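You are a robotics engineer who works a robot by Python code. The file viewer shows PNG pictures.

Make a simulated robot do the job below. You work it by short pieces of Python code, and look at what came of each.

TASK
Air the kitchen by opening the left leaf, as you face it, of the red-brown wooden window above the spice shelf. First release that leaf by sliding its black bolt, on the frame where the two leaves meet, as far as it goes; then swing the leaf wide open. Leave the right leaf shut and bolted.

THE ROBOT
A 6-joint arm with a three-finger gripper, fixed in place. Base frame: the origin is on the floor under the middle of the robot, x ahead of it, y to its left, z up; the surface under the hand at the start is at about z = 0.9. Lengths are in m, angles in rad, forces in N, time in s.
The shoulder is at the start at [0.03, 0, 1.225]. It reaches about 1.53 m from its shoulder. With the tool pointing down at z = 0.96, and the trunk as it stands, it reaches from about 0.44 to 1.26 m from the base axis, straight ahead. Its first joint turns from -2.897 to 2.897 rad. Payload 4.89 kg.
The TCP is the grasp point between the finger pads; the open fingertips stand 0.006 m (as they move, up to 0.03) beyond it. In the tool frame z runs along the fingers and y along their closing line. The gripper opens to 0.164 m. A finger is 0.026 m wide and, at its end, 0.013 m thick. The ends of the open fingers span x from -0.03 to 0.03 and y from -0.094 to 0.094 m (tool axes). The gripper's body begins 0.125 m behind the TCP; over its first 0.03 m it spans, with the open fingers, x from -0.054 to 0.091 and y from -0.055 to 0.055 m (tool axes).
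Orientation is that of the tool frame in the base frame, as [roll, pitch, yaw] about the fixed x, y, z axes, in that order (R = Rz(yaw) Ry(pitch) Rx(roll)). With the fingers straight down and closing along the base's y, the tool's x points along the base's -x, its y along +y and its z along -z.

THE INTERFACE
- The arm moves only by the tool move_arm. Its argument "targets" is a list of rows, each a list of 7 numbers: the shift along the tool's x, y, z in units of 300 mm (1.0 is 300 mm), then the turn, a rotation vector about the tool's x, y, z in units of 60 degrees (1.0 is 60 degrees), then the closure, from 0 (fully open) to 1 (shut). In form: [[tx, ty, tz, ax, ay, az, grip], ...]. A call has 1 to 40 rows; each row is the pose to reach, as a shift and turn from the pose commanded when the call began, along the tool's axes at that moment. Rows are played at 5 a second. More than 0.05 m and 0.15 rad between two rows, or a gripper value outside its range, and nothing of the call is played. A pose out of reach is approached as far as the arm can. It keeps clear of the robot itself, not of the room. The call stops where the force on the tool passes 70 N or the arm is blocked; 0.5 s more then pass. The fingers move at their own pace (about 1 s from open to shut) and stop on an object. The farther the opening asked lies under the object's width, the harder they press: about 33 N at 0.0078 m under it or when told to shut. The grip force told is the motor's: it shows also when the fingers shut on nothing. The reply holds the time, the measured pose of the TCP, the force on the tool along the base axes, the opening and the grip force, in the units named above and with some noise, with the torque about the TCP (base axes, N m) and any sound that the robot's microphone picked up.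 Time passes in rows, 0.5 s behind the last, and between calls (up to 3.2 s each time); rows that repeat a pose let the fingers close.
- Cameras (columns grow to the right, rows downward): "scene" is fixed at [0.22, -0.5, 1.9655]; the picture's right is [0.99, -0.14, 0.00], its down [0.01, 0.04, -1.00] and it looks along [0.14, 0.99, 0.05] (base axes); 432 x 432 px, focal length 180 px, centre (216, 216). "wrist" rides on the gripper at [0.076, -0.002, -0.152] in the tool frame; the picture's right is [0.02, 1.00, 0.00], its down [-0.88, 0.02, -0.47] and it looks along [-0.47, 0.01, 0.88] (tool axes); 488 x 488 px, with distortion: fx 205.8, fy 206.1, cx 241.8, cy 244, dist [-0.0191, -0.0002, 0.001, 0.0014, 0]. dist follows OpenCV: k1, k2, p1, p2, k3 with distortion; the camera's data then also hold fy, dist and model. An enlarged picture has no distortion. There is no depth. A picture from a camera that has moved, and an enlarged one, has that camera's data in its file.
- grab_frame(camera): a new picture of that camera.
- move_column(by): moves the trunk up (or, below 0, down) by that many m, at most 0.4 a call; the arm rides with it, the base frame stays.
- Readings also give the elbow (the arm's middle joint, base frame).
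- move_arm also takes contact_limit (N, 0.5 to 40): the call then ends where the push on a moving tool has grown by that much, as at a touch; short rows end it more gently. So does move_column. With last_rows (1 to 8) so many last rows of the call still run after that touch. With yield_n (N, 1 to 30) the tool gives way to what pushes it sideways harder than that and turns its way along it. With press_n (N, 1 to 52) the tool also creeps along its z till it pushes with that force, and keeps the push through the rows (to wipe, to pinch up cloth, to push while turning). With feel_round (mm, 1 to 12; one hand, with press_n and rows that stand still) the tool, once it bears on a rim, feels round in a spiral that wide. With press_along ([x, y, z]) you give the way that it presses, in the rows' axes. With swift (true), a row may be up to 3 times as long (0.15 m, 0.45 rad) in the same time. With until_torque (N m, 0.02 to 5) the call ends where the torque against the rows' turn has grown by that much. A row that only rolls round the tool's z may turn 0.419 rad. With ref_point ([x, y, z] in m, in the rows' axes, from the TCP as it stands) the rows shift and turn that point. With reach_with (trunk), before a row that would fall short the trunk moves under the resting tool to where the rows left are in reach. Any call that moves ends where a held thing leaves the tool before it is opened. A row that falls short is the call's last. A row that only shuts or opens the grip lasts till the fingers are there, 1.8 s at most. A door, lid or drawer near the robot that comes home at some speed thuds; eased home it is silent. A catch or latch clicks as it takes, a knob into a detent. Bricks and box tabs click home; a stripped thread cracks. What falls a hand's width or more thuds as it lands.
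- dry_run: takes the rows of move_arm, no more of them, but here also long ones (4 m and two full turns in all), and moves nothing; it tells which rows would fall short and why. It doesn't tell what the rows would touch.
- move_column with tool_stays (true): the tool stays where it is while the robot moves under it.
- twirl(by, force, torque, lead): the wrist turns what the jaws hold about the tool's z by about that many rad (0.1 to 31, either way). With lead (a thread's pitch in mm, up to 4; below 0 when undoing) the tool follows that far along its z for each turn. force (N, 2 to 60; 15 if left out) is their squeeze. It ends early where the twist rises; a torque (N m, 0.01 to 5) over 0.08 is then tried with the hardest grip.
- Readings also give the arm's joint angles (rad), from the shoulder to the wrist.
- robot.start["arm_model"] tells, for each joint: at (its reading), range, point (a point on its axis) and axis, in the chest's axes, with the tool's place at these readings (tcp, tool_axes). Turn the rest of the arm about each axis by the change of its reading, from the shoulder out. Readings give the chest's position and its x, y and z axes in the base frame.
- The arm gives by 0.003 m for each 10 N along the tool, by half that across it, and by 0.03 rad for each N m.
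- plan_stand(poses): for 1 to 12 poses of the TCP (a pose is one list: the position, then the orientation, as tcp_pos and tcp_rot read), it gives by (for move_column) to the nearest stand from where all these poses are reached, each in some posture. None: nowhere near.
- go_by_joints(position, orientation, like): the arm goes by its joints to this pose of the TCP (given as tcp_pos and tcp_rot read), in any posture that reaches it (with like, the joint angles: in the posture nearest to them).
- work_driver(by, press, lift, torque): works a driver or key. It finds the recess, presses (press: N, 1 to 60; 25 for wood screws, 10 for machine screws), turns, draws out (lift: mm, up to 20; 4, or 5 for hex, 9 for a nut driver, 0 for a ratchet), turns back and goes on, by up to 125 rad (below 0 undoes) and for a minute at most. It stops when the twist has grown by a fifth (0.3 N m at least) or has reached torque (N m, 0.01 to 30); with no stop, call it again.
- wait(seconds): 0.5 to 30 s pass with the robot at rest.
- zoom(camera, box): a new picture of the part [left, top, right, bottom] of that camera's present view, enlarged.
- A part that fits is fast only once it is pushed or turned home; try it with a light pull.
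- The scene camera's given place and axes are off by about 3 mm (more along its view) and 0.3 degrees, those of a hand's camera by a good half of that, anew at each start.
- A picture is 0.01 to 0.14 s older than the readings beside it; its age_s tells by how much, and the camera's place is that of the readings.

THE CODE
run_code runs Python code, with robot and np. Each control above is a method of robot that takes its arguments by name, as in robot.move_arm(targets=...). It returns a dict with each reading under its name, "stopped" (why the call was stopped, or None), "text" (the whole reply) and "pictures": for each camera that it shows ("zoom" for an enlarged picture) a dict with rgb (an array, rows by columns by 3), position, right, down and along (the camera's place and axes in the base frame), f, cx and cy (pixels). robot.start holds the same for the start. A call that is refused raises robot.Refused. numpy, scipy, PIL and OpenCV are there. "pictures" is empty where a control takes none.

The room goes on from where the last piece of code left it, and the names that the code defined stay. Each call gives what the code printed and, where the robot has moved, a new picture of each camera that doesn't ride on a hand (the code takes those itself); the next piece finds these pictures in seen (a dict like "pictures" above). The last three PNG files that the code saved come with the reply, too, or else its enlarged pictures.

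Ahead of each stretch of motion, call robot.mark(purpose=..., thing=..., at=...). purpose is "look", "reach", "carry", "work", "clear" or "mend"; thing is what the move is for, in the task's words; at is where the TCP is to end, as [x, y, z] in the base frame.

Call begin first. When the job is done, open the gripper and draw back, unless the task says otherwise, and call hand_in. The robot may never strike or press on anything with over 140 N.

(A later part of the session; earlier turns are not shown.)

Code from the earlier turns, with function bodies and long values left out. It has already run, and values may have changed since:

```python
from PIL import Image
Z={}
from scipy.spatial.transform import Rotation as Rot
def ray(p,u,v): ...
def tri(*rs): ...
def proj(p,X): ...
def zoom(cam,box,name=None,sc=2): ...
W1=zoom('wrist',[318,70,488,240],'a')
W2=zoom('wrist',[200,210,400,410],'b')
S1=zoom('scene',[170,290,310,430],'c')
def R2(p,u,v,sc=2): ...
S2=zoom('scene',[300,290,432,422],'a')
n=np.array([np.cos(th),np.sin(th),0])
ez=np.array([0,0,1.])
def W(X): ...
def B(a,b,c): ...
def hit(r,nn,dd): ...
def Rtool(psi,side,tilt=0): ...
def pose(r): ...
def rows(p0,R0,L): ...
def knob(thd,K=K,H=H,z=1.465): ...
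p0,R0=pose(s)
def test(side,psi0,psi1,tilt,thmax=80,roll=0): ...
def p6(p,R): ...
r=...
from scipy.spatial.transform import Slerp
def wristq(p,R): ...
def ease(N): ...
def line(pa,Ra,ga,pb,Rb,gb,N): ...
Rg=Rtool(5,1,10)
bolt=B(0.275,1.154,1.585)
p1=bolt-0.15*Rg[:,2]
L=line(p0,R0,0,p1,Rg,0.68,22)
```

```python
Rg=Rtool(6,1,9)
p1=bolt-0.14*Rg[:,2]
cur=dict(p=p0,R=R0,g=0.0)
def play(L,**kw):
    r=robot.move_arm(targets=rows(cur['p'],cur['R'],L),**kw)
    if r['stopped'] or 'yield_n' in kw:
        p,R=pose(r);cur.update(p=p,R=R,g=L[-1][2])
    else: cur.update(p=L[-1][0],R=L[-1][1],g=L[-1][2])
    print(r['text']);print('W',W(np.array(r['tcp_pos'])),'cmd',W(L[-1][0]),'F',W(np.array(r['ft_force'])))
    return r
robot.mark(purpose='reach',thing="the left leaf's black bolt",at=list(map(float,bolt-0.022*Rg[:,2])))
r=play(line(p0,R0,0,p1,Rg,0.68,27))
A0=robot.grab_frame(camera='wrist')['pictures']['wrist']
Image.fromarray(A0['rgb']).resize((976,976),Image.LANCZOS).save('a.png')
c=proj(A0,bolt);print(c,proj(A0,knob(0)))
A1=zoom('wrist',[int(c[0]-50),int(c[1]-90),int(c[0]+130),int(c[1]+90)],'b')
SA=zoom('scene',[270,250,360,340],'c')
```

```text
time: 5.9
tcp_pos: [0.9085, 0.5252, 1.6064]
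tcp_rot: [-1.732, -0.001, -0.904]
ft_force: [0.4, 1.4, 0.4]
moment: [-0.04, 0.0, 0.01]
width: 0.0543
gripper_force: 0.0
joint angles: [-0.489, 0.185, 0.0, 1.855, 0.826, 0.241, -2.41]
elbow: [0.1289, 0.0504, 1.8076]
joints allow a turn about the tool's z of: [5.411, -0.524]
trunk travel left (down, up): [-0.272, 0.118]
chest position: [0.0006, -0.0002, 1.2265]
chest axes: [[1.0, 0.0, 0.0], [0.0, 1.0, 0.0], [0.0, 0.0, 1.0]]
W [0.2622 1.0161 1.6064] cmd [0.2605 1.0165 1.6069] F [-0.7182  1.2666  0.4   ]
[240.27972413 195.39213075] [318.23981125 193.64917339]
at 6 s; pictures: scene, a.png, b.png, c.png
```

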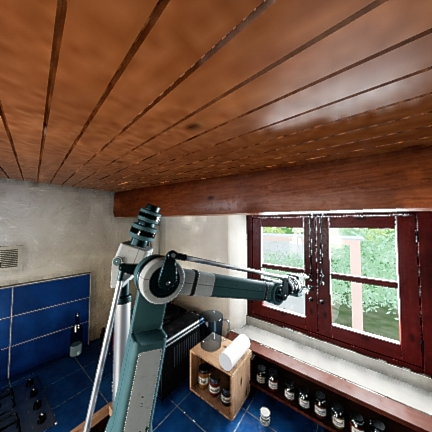

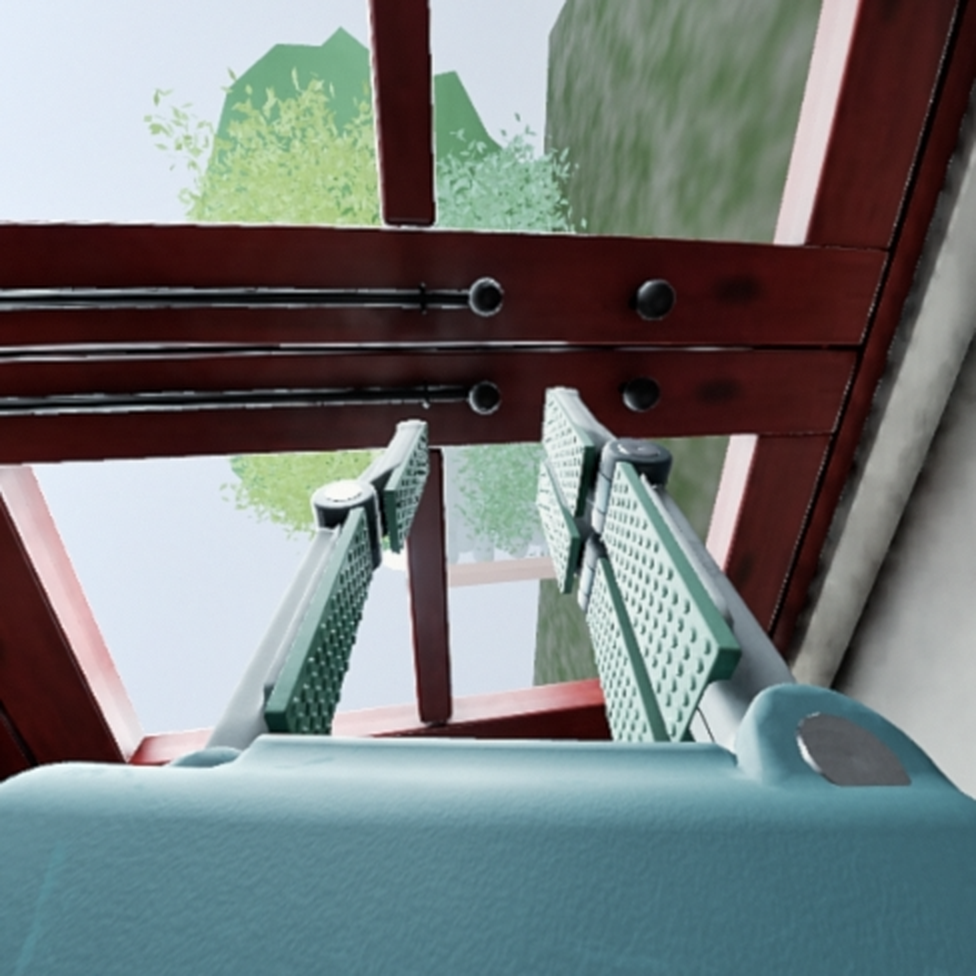

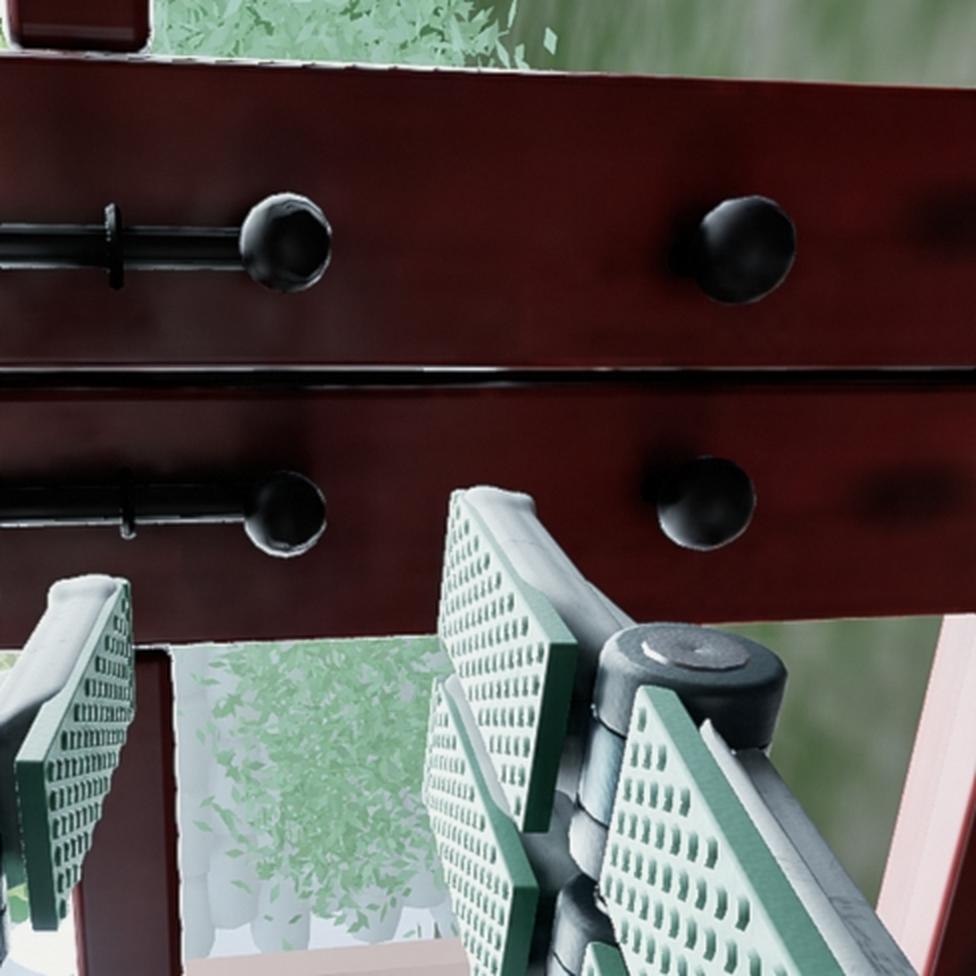

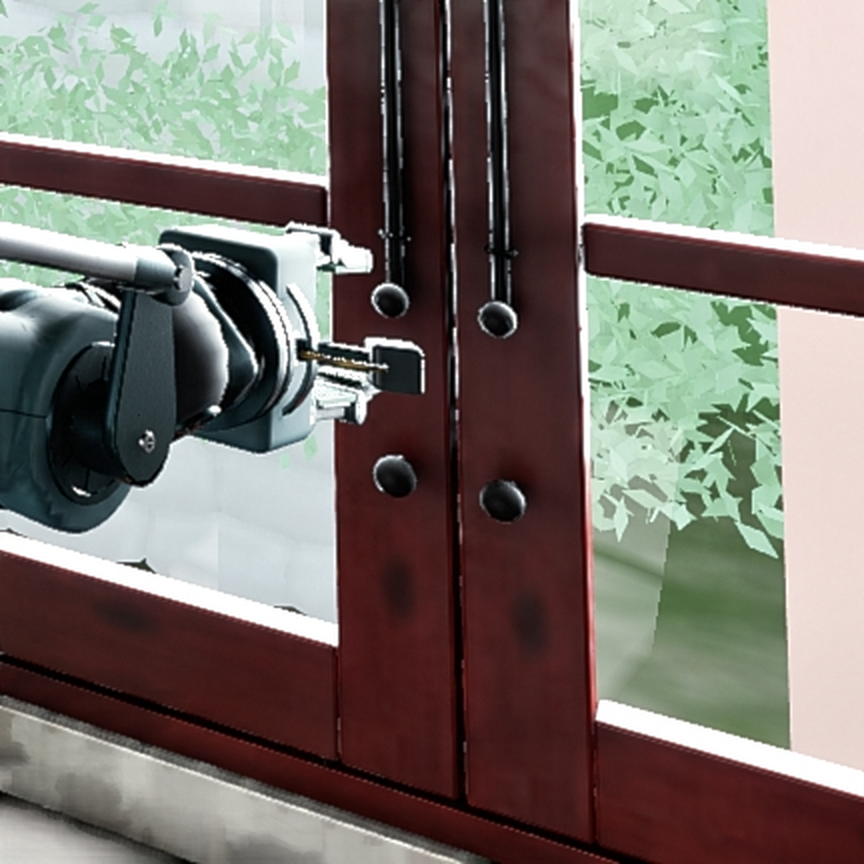

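```python
A2=zoom('wrist',[340,100,480,240],'a')
A3=zoom('wrist',[170,95,330,255],'b')
SB=zoom('scene',[232,205,352,325],'c')
```

```text
at 6 s; pictures: a.png, b.png, c.png
```

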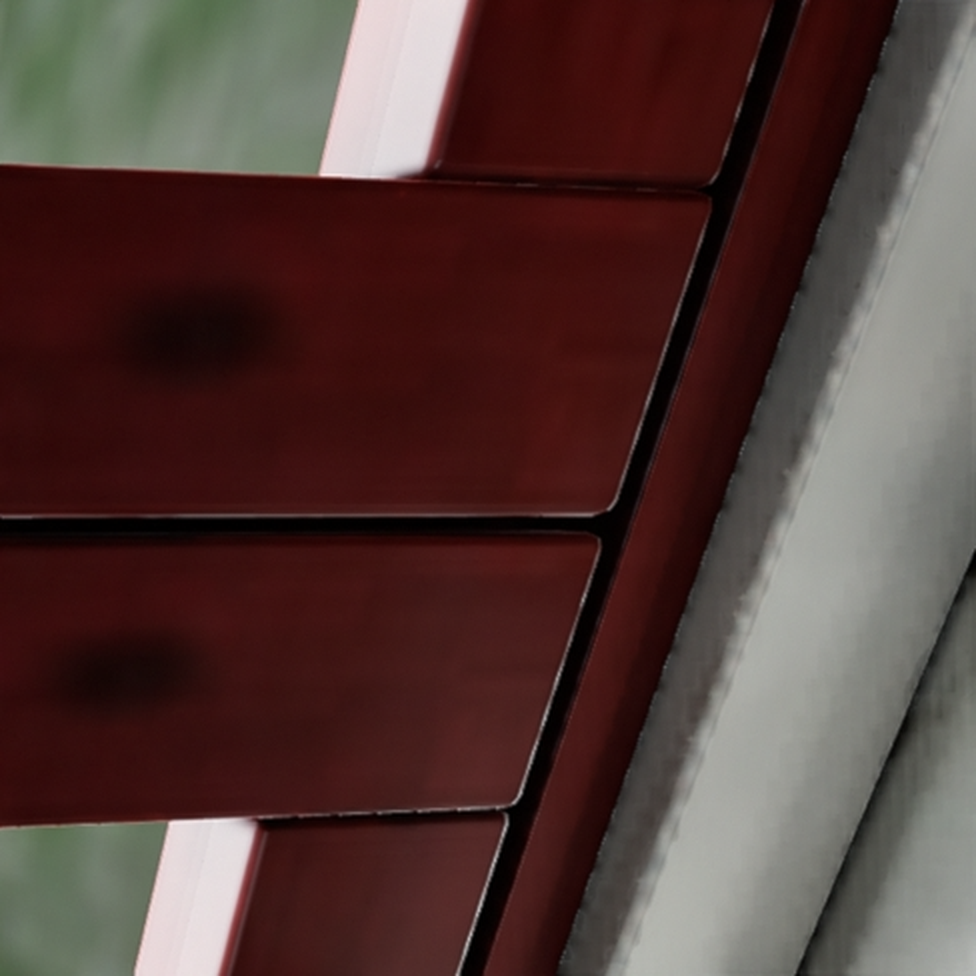

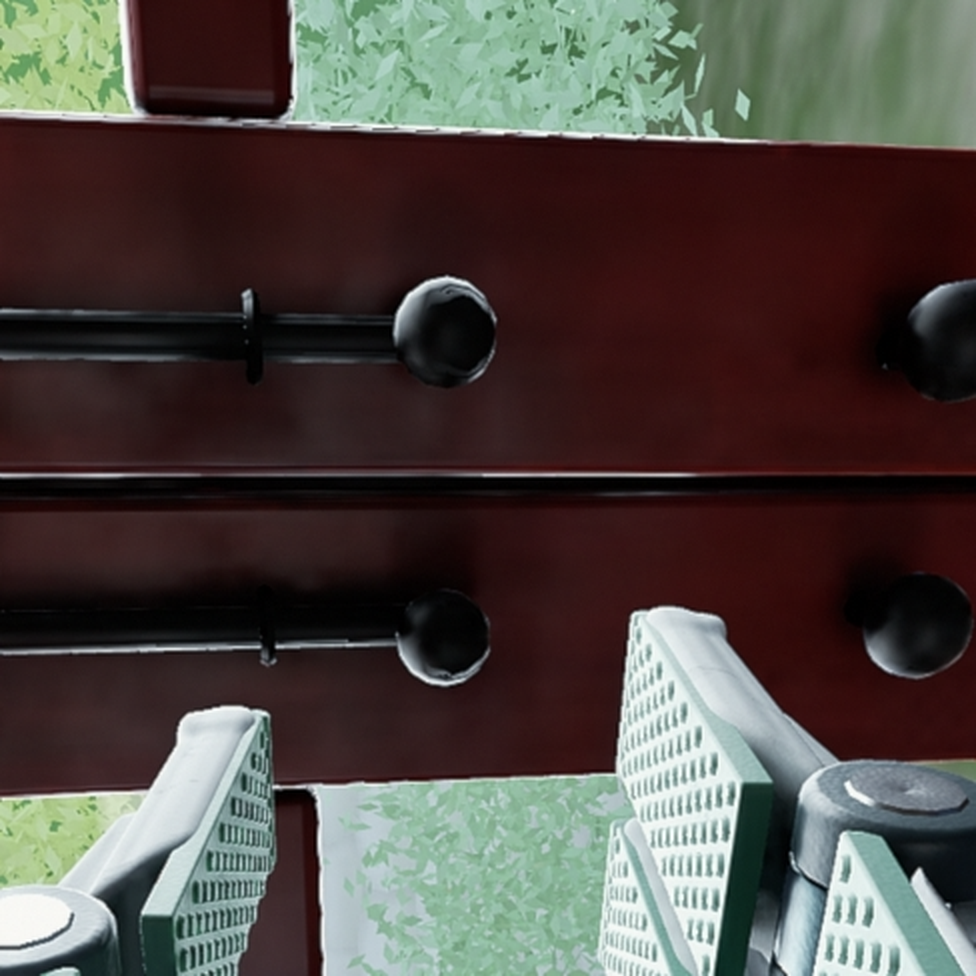

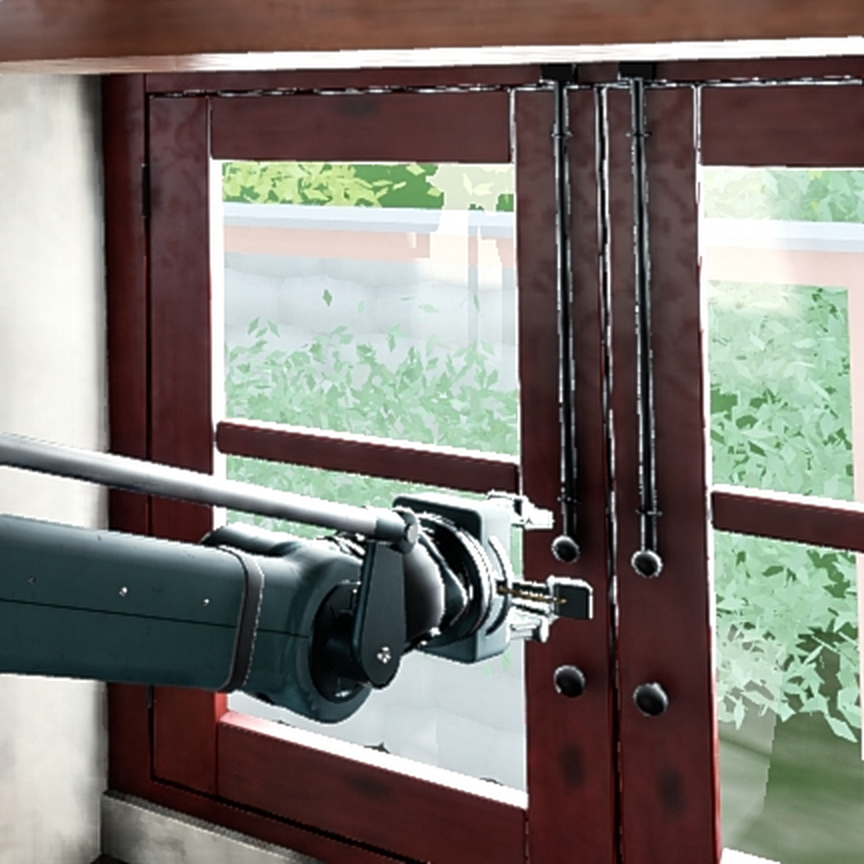

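```python
from scipy.optimize import least_squares
obs={
'boltL':[('s',Z['b'],400,224),('w1',A1,285,514)],
'boltR':[('s',Z['b'],668,271),('w1',A1,285.5,242)],
'knobL':[('s',Z['b'],409,663),('w1',A1,707,503)],
'knobR':[('s',Z['b'],682,726),('w1',A1,746,250)],
'midbot':[('s',SA,464,802),('w1',A2,614,523),('w0',W2,742,520)],
'Rjoint':[('s',SA,596,846),('w1',A2,722,190),('w0',W2,667,563)],
'Ljoint2':[('s',SA,339,760),('w1',A2,516,808)],
'Rglass':[('s',SA,596,724),('w1',A2,428,180),('w0',W2,706,641)],
'Lglass':[('s',SA,337,647),('w1',A2,257,818)],
'knotR':[('s',SA,528,620),('w1',A2,199,332),('w0',W2,769,680)],
'knotL':[('s',SA,399,586),('w1',A2,127,674)],
'guideR1':[('s',Z['b'],716,101),('w1',A3,249,289)],
'guideR2':[('s',Z['b'],636,90),('w1',A3,255,383)],
'guideL2':[('s',Z['b'],374,50),('w1',A3,268,666)],
'Rbot':[('w0',W2,350,728),('s',S2,806,512)],
'Rjoint2':[('w0',W2,407,703),('s',S2,666,461)],
'TFL':[('w0',W1,737,158),('s',S1,125,372)],
'BFR':[('w0',W1,62,543),('s',S1,383,812)],
'BFL':[('w0',W1,432,220),('s',S1,123,613)],
'tile1':[('w0',W1,338,87),('s',S1,44,717)],
'tile2':[('w0',W1,88,658),('s',S1,470,745)],
}
def adjust(obs):
    names=list(obs);views=sorted({o[0] for k in obs for o in obs[k] if o[0]!='s'})
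    X0=[tri(*[R2(*o[1:]) for o in obs[k]])[0] for k in names]
    nv=12+6*len(views)
    def cam(x,v,p):
        M=np.column_stack([p['right'],p['down'],p['along']])
        e=x[:6] if v=='s' else x[6:12]+x[12+6*views.index(v):18+6*views.index(v)]
        M2=M@Rot.from_rotvec(e[:3]).as_matrix();q=dict(p);q.update(position=p['position']+M@e[3:],right=M2[:,0],down=M2[:,1],along=M2[:,2]);return q
    def res(x):
        o=list(x[:3]/0.004)+list(x[3:6]/0.003)+list(x[6:9]/0.0025)+list(x[9:12]/0.0016)
        for i in range(len(views)): o+=list(x[12+6*i:15+6*i]/0.0015)+list(x[15+6*i:18+6*i]/0.0007)
        for i,k in enumerate(names):
            X=x[nv+3*i:nv+3*i+3]
            for v,p,a,b in obs[k]:
                o+=list((proj(cam(x,v,p),X)-(np.array([a,b])+0.5)/2)/0.9)
        return np.array(o)
    f=least_squares(res,np.r_[np.zeros(nv),np.ravel(X0)],loss='soft_l1',x_scale=0.003)
    C=np.linalg.inv(f.jac.T@f.jac)
    print('cost',f.cost,np.round(f.x[:12],4))
    out={}
    for i,k in enumerate(names):
        out[k]=f.x[nv+3*i:nv+3*i+3];c=C[nv+3*i:nv+3*i+3,nv+3*i:nv+3*i+3];print(k,W(out[k]),round(np.sqrt(n@c@n),4))
    return out,(lambda v,p:cam(f.x,v,p))
Q,camfix=adjust(obs)
# fingertips in tool frame
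pc,Rc=pose(r)
for nm,uv,y in [('single tip near',(127,580),-0.027),('single tip far',(134,718),-0.027),('single base near',(17,762),-0.027),('pair tip near',(452,492),0.027),('pair tip far',(428,800),0.027),('pair base',(549,645),0.027)]:
    o,d=R2(A1,*uv);o=Rc.T@(o-pc);d=Rc.T@d;print(nm,np.round(o+d*(y-o[1])/d[1],4),[ (xx,np.round(o+d*(xx-o[0])/d[0],4)[1:]) for xx in ([0.013] if 'single' in nm and 'near' in nm else [-0.013] if 'single' in nm else [0.03] if 'far' not in nm else [-0.03])])
d=(Q['boltL']-A1['position'])@A1['along'];print('bolt dia',83/2/A1['f']*d);d=(Q['knobL']-A1['position'])@A1['along'];print('knob dia',94/2/A1['f']*d)
```

```text
cost 6.20529357783862 [-0.0014 -0.0022  0.0016  0.      0.0019  0.0014  0.0008 -0.0008 -0.0007
 -0.0001 -0.0009 -0.0007]
boltL [0.2737 1.14   1.5843] 0.0076
boltR [0.3373 1.1416 1.584 ] 0.004
knobL [0.2722 1.1474 1.4633] 0.0051
knobR [0.337  1.1469 1.4631] 0.0034
midbot [0.3041 1.1785 1.2415] 0.0034
Rjoint [0.3808 1.1794 1.2412] 0.003
Ljoint2 [0.2276 1.1769 1.2443] 0.0035
Rglass [0.3819 1.1866 1.3168] 0.0033
Lglass [0.2254 1.1863 1.3184] 0.0042
knotR [0.3473 1.1747 1.3786] 0.0039
knotL [0.2683 1.1759 1.3775] 0.0047
guideR1 [0.3466 1.1671 1.624 ] 0.0033
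guideR2 [0.3275 1.168  1.6236] 0.0036
guideL2 [0.2633 1.1671 1.6238] 0.0042
Rbot [0.7656 1.1803 1.2377] 0.0065
Rjoint2 [0.6907 1.1816 1.2415] 0.0064
TFL [-0.3552  0.6595  1.1437] 0.0048
BFR [-0.0389  0.6644  0.9001] 0.0041
BFL [-0.353   0.6575  0.9026] 0.0048
tile1 [-0.3393  0.539   0.8989] 0.0037
tile2 [-0.0052  0.76    0.9008] 0.0048
single tip near [ 0.0094 -0.027   0.0377] [(0.013, array([-0.0256,  0.0275]))]
single tip far [-0.0183 -0.027   0.0379] [(-0.013, array([-0.0255,  0.0271]))]
single base near [ 0.0207 -0.027  -0.0513] [(0.013, array([-0.0307, -0.0373]))]
pair tip near [0.0312 0.027  0.0193] [(0.03, array([0.0278, 0.024 ]))]
pair tip far [-0.0216  0.027   0.0142] [(-0.03, array([0.0294, 0.0284]))]
pair base [ 0.034   0.027  -0.0494] [(0.03, array([ 0.0297, -0.0396]))]
bolt dia 0.021253214199831606
knob dia 0.02626172457413151
at 6 s; pictures: none, as the robot has not moved
```

```python
bolt=B(0.2733,1.142,1.5842)
robot.mark(purpose='reach',thing="the left leaf's black bolt",at=list(map(float,bolt-0.017*Rg[:,2])))
r=play(line(cur['p'],cur['R'],cur['g'],bolt-0.048*Rg[:,2],Rg,0.75,6))
B0=robot.grab_frame(camera='wrist')['pictures']['wrist']
c=proj(B0,bolt);print(c)
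B1=zoom('wrist',[int(c[0]-75),int(c[1]-110),int(c[0]+75),int(c[1]+40)],'a')
c=proj(B0,Q['knobL']);print(c)
B2=zoom('wrist',[int(c[0]-40),int(c[1]-110),int(c[0]+120),int(c[1]+50)],'b')
SC=zoom('scene',[285,260,345,320],'c')
```

```text
time: 7.6
tcp_pos: [0.9687, 0.5746, 1.5896]
tcp_rot: [-1.731, 0.003, -0.902]
ft_force: [0.1, 0.3, 0.0]
moment: [0.0, -0.02, -0.01]
width: 0.0404
gripper_force: 0.1
joint angles: [-0.506, 0.319, 0.0, 1.85, 0.792, 0.227, -2.372]
elbow: [0.1931, 0.0915, 1.7855]
joints allow a turn about the tool's z of: [5.411, -0.524]
trunk travel left (down, up): [-0.272, 0.118]
chest position: [0.0006, -0.0002, 1.2265]
chest axes: [[1.0, 0.0, 0.0], [0.0, 1.0, 0.0], [0.0, 0.0, 1.0]]
W [0.2691 1.0937 1.5896] cmd [0.2683 1.0949 1.5917] F [-0.1439  0.2816  0.    ]
[240.23770475 218.04278336]
[343.64705166 213.34752293]
at 8 s; pictures: scene, a.png, b.png, c.png
```

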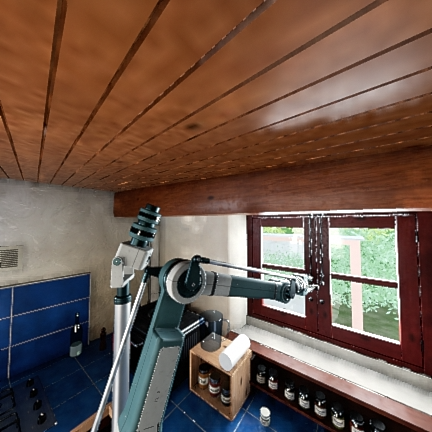

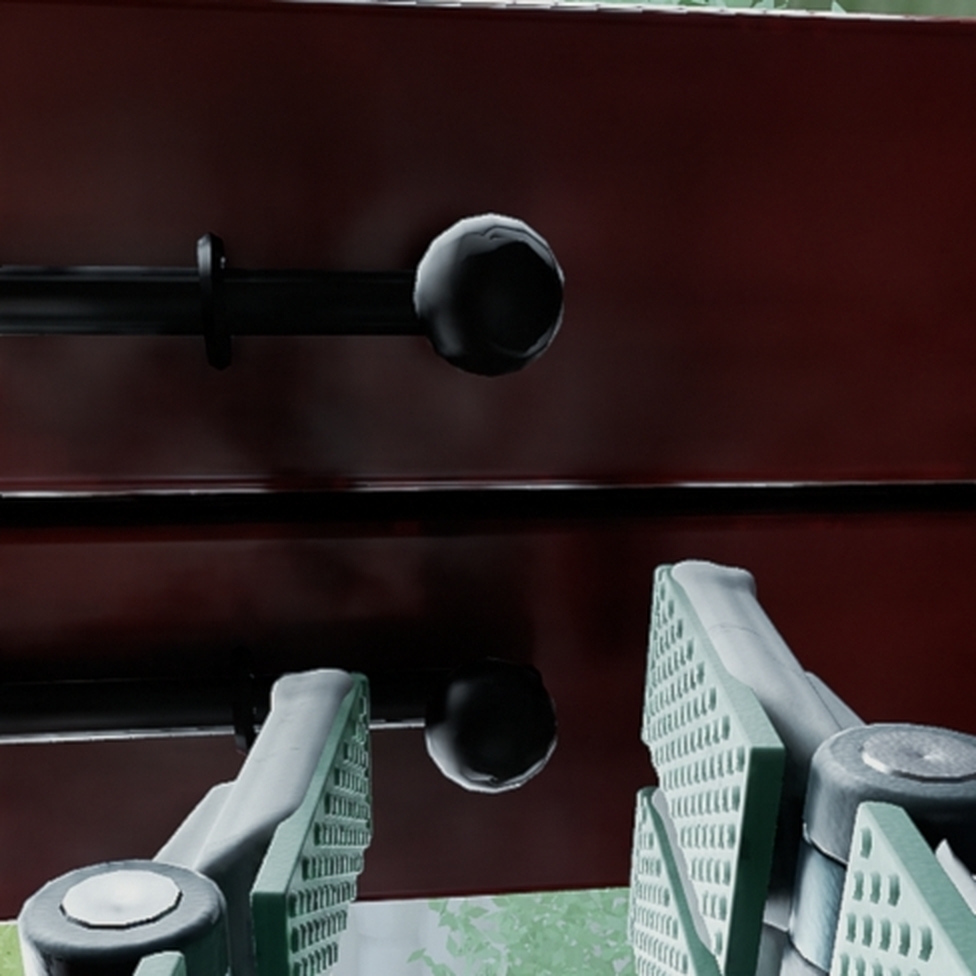

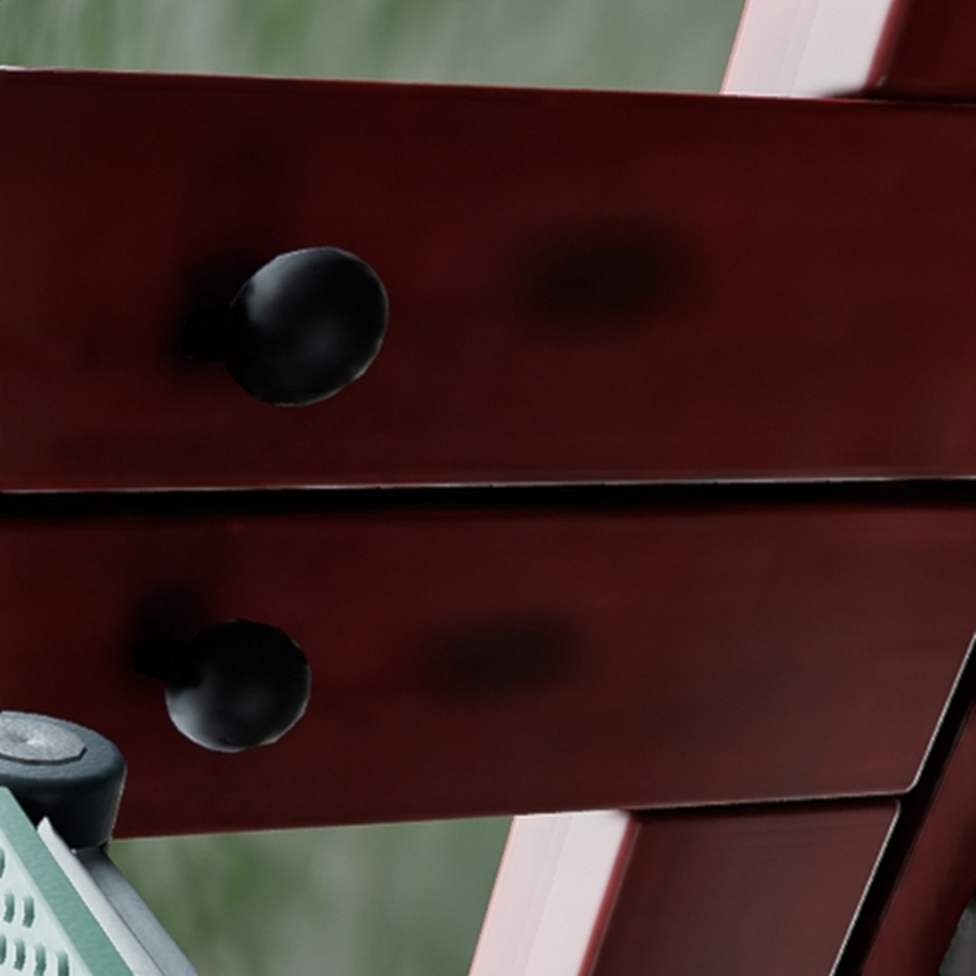

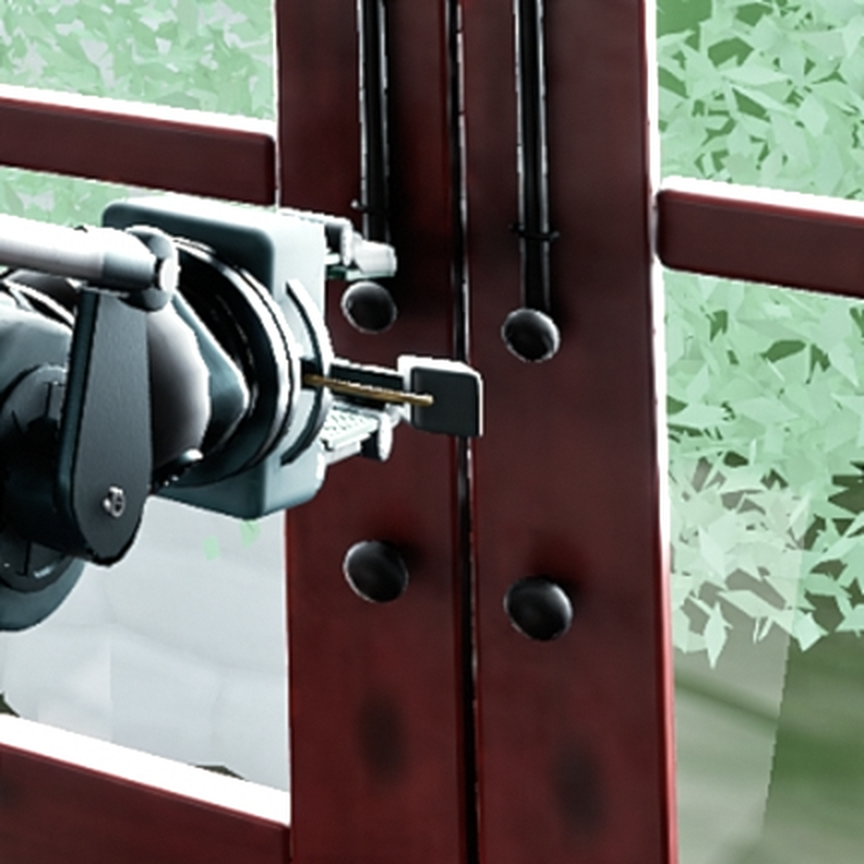

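```python
for k,v in {'boltL':(B1,491,725),'boltR':(B1,489.5,294.5),'knobL':(B2,238,685.5),'knobR':(B2,307,326),'knotR':(B2,602,281),'knotL':(B2,500,657),'Rglass':(B2,868,98),'Lglass':(B2,632,811),'Ljoint2':(B2,911,793),'guideR1':(B1,210,233),'guideR2':(B1,221,369),'guideL2':(B1,246,754)}.items():
    obs[k].append(('w2',*v))
Q,camfix=adjust(obs)
pc,Rc=pose(r);print(Rc.T@(Q['boltL']-pc))
```

```text
cost 12.788759888929317 [-0.001  -0.0022  0.0017  0.0002  0.0021  0.0017  0.0007 -0.0009 -0.001
 -0.0001 -0.0009 -0.0009]
boltL [0.2732 1.1433 1.584 ] 0.004
boltR [0.3371 1.1423 1.5842] 0.0034
knobL [0.2725 1.1461 1.4642] 0.003
knobR [0.3369 1.1466 1.4636] 0.0026
midbot [0.304  1.1775 1.2425] 0.0031
Rjoint [0.3806 1.1787 1.2421] 0.0027
Ljoint2 [0.2278 1.1766 1.2448] 0.0027
Rglass [0.3815 1.1834 1.3194] 0.003
Lglass [0.2263 1.1813 1.3226] 0.0036
knotR [0.3467 1.1753 1.3783] 0.0029
knotL [0.2683 1.1764 1.3773] 0.0033
guideR1 [0.3465 1.1683 1.624 ] 0.0029
guideR2 [0.3272 1.1688 1.6238] 0.003
guideL2 [0.2633 1.1667 1.6243] 0.0029
Rbot [0.7652 1.1798 1.2384] 0.0064
Rjoint2 [0.6902 1.1811 1.2422] 0.0063
TFL [-0.3536  0.6583  1.1459] 0.0046
BFR [-0.0384  0.6635  0.9023] 0.004
BFL [-0.3515  0.6563  0.9053] 0.0046
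tile1 [-0.3379  0.5381  0.9015] 0.0036
tile2 [-0.0047  0.759   0.9029] 0.0046
[-0.00133719 -0.0024087   0.05003473]
at 8 s; pictures: none, as the robot has not moved
```

```python
bolt=B(0.2727,1.1435,1.5848)
pg=bolt-0.016*Rg[:,2]
robot.mark(purpose='reach',thing="the left leaf's black bolt",at=list(map(float,pg)))
r=play(line(cur['p'],cur['R'],cur['g'],pg,Rg,0.75,5)+[(pg,Rg,1.0)],contact_limit=15)
C1=zoom('wrist',[165,140,315,290],'a')
SC=zoom('scene',[285,260,345,320],'c')
```

```text
time: 10.4
tcp_pos: [0.9933, 0.5946, 1.5876]
tcp_rot: [-1.732, -0.001, -0.903]
ft_force: [-3.7, -2.5, 3.1]
moment: [-0.01, -0.11, 0.01]
width: 0.0213
gripper_force: 32.7
joint angles: [-0.513, 0.37, 0.0, 1.836, 0.757, 0.222, -2.344]
elbow: [0.2174, 0.1053, 1.7798]
joints allow a turn about the tool's z of: [5.411, -0.698]
trunk travel left (down, up): [-0.272, 0.118]
chest position: [0.0003, -0.0004, 1.2265]
chest axes: [[1.0, 0.0, 0.0003], [0.0, 1.0, 0.0002], [-0.0003, -0.0002, 1.0]]
W [0.2721 1.1252 1.5876] cmd [0.271  1.1278 1.5873] F [-0.8102 -4.3913  3.1   ]
at 10 s; pictures: scene, a.png, c.png
```

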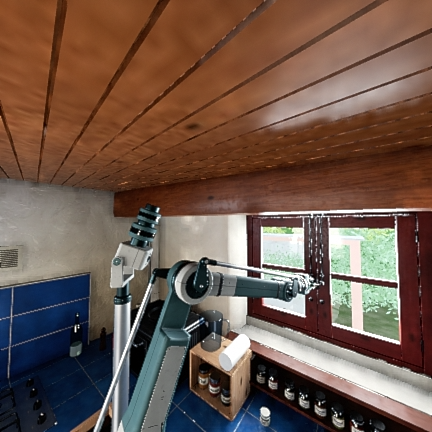

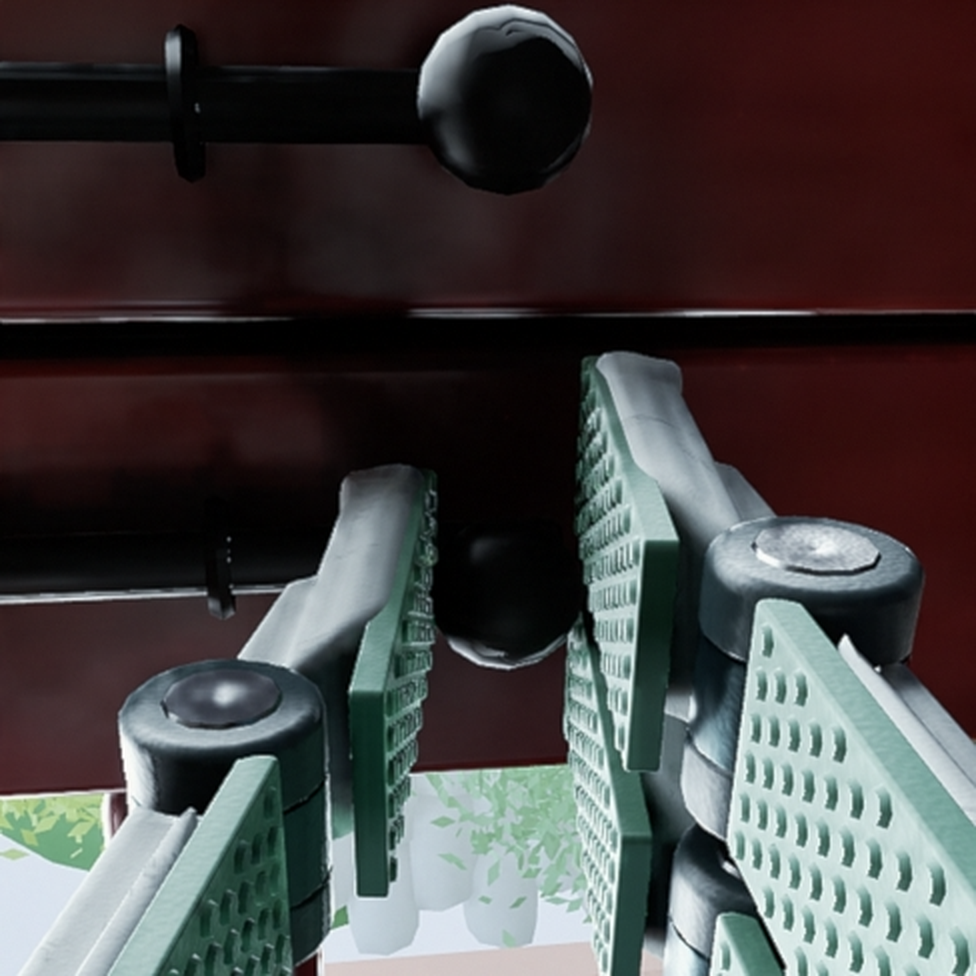

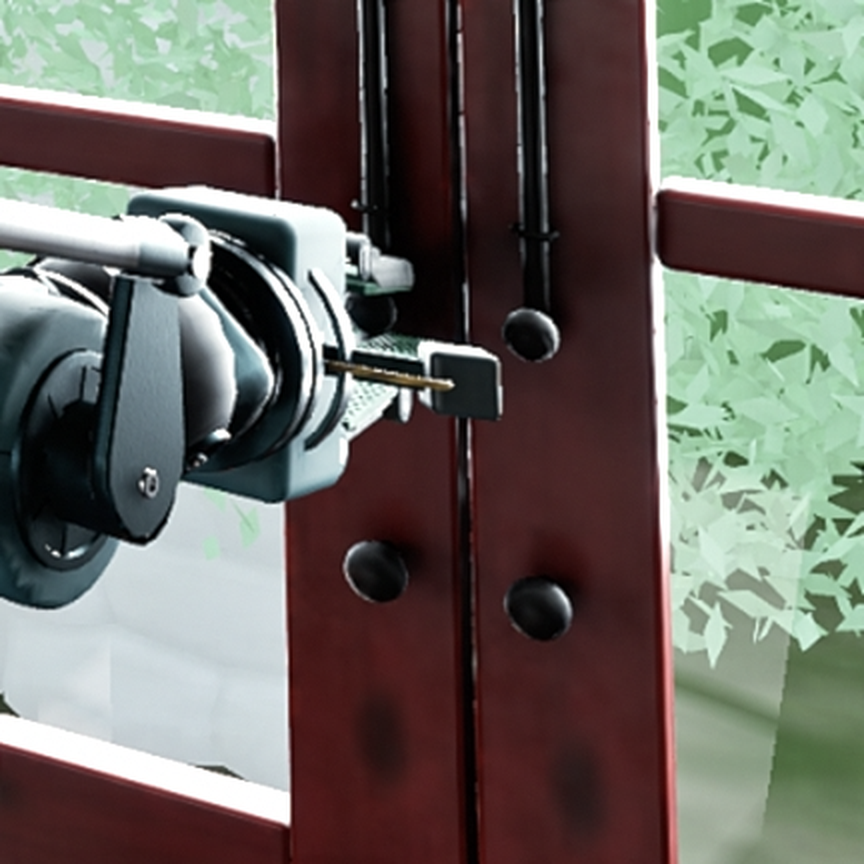

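```python
robot.mark(purpose='work',thing="the left leaf's black bolt",at=list(map(float,pg-0.03*ez)))
L=[(pg-0.001*n*min(1,i/3)-0.003*i*ez,Rg,1.0) for i in range(1,21)]
r=play(L,contact_limit=20)
print(r['stopped'])
C2=zoom('wrist',[135,120,315,300],'a')
SD=zoom('scene',[294,204,336,246],'b')
SC=zoom('scene',[285,260,345,320],'c')
```

```text
time: 13.5
tcp_pos: [0.9923, 0.5952, 1.5591]
tcp_rot: [-1.728, 0.0, -0.907]
ft_force: [0.1, 0.2, 3.6]
moment: [0.09, -0.04, -0.07]
width: 0.0213
gripper_force: 32.4
joint angles: [-0.515, 0.382, 0.0, 1.887, 0.761, 0.216, -2.344]
elbow: [0.2229, 0.1088, 1.7762]
joints allow a turn about the tool's z of: [5.411, -0.698]
trunk travel left (down, up): [-0.272, 0.118]
chest position: [0.0004, -0.0003, 1.2264]
chest axes: [[1.0, 0.0, 0.0002], [0.0, 1.0, 0.0001], [-0.0002, -0.0001, 1.0]]
stopped in row 13: the force on the tool changed by as much as was asked; the commanded pose now lies on the row's line, as far along as the tool got
W [0.271  1.1249 1.5591] cmd [0.271  1.1268 1.5273] F [-0.0726  0.2115  3.6   ]
stopped in row 13: the force on the tool changed by as much as was asked; the commanded pose now lies on the row's line, as far along as the tool got
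at 13 s; pictures: scene, a.png, b.png, c.png
```

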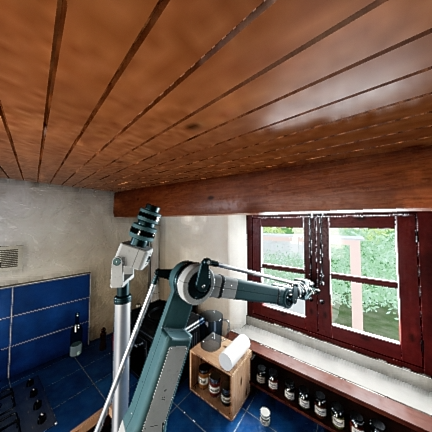

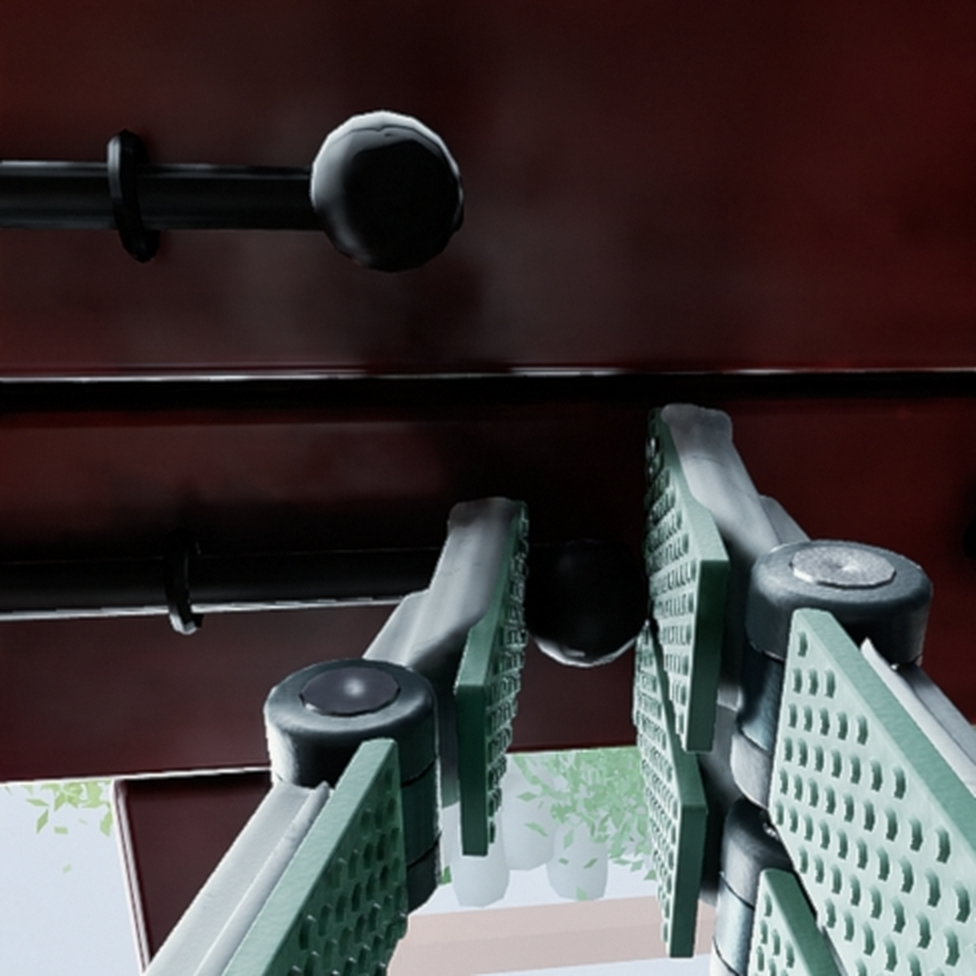

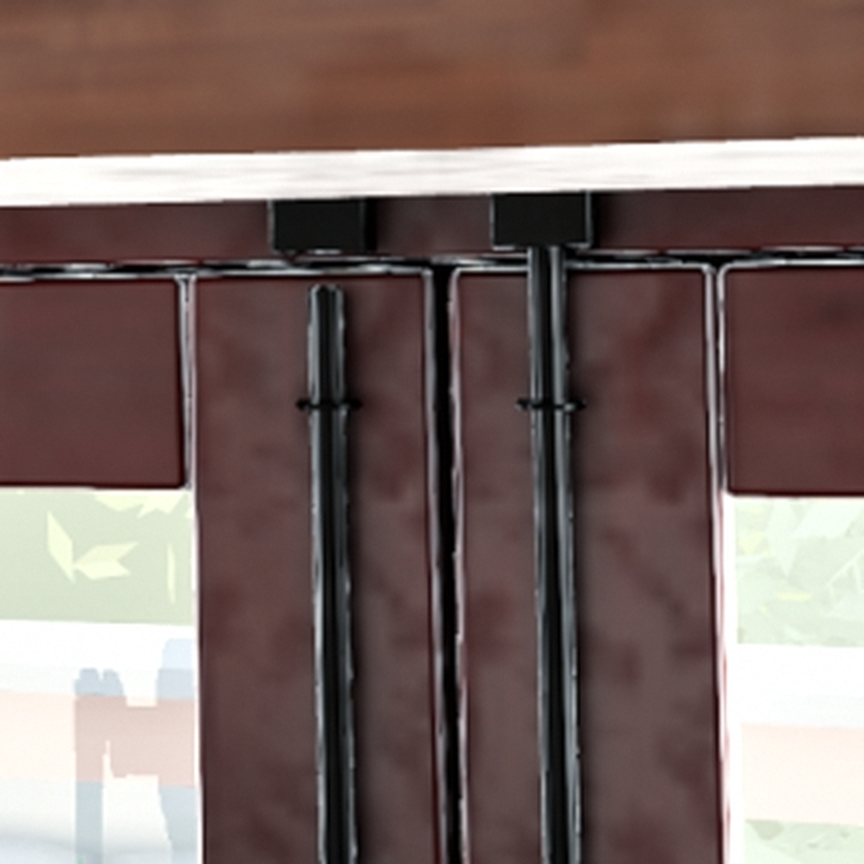

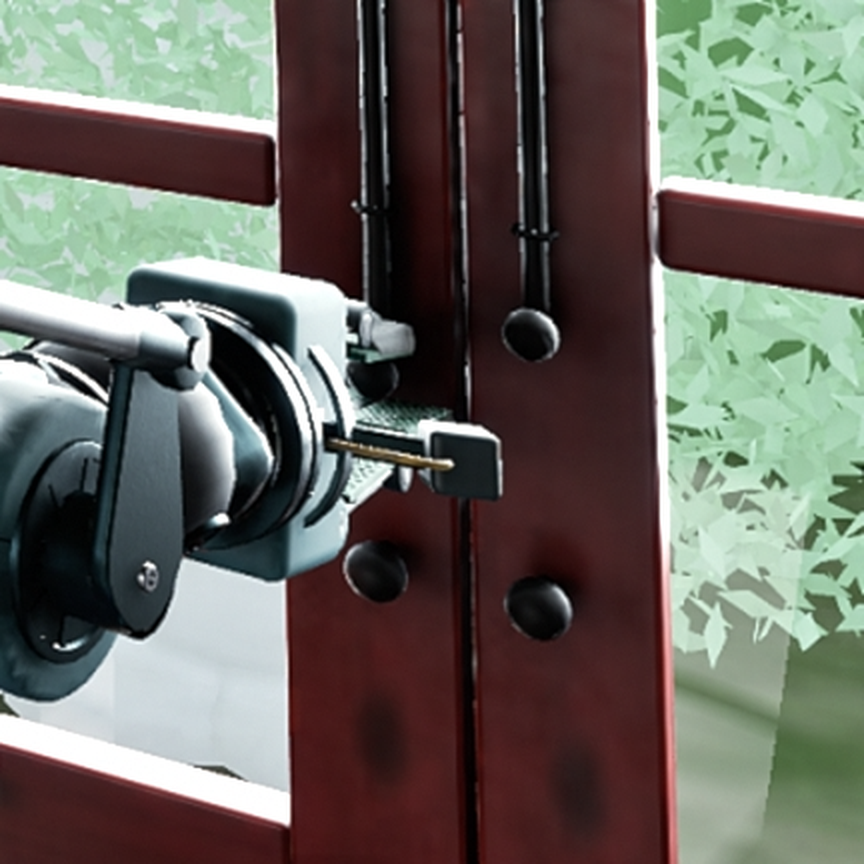

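```python
H1=zoom('scene',[238,210,274,246],'a')
H2=zoom('scene',[238,290,274,326],'b')
C0=robot.grab_frame(camera='wrist')['pictures']['wrist']
Image.fromarray(C0['rgb']).resize((976,976),Image.LANCZOS).save('c.png')
for nm,p in(('a',H1),('b',H2)):
    im=(255*(p['rgb']/255.)**0.55).astype(np.uint8);Image.fromarray(im).resize((864,864),Image.LANCZOS).save(nm+'.png')
```

```text
at 13 s; pictures: c.png, a.png, b.png
```

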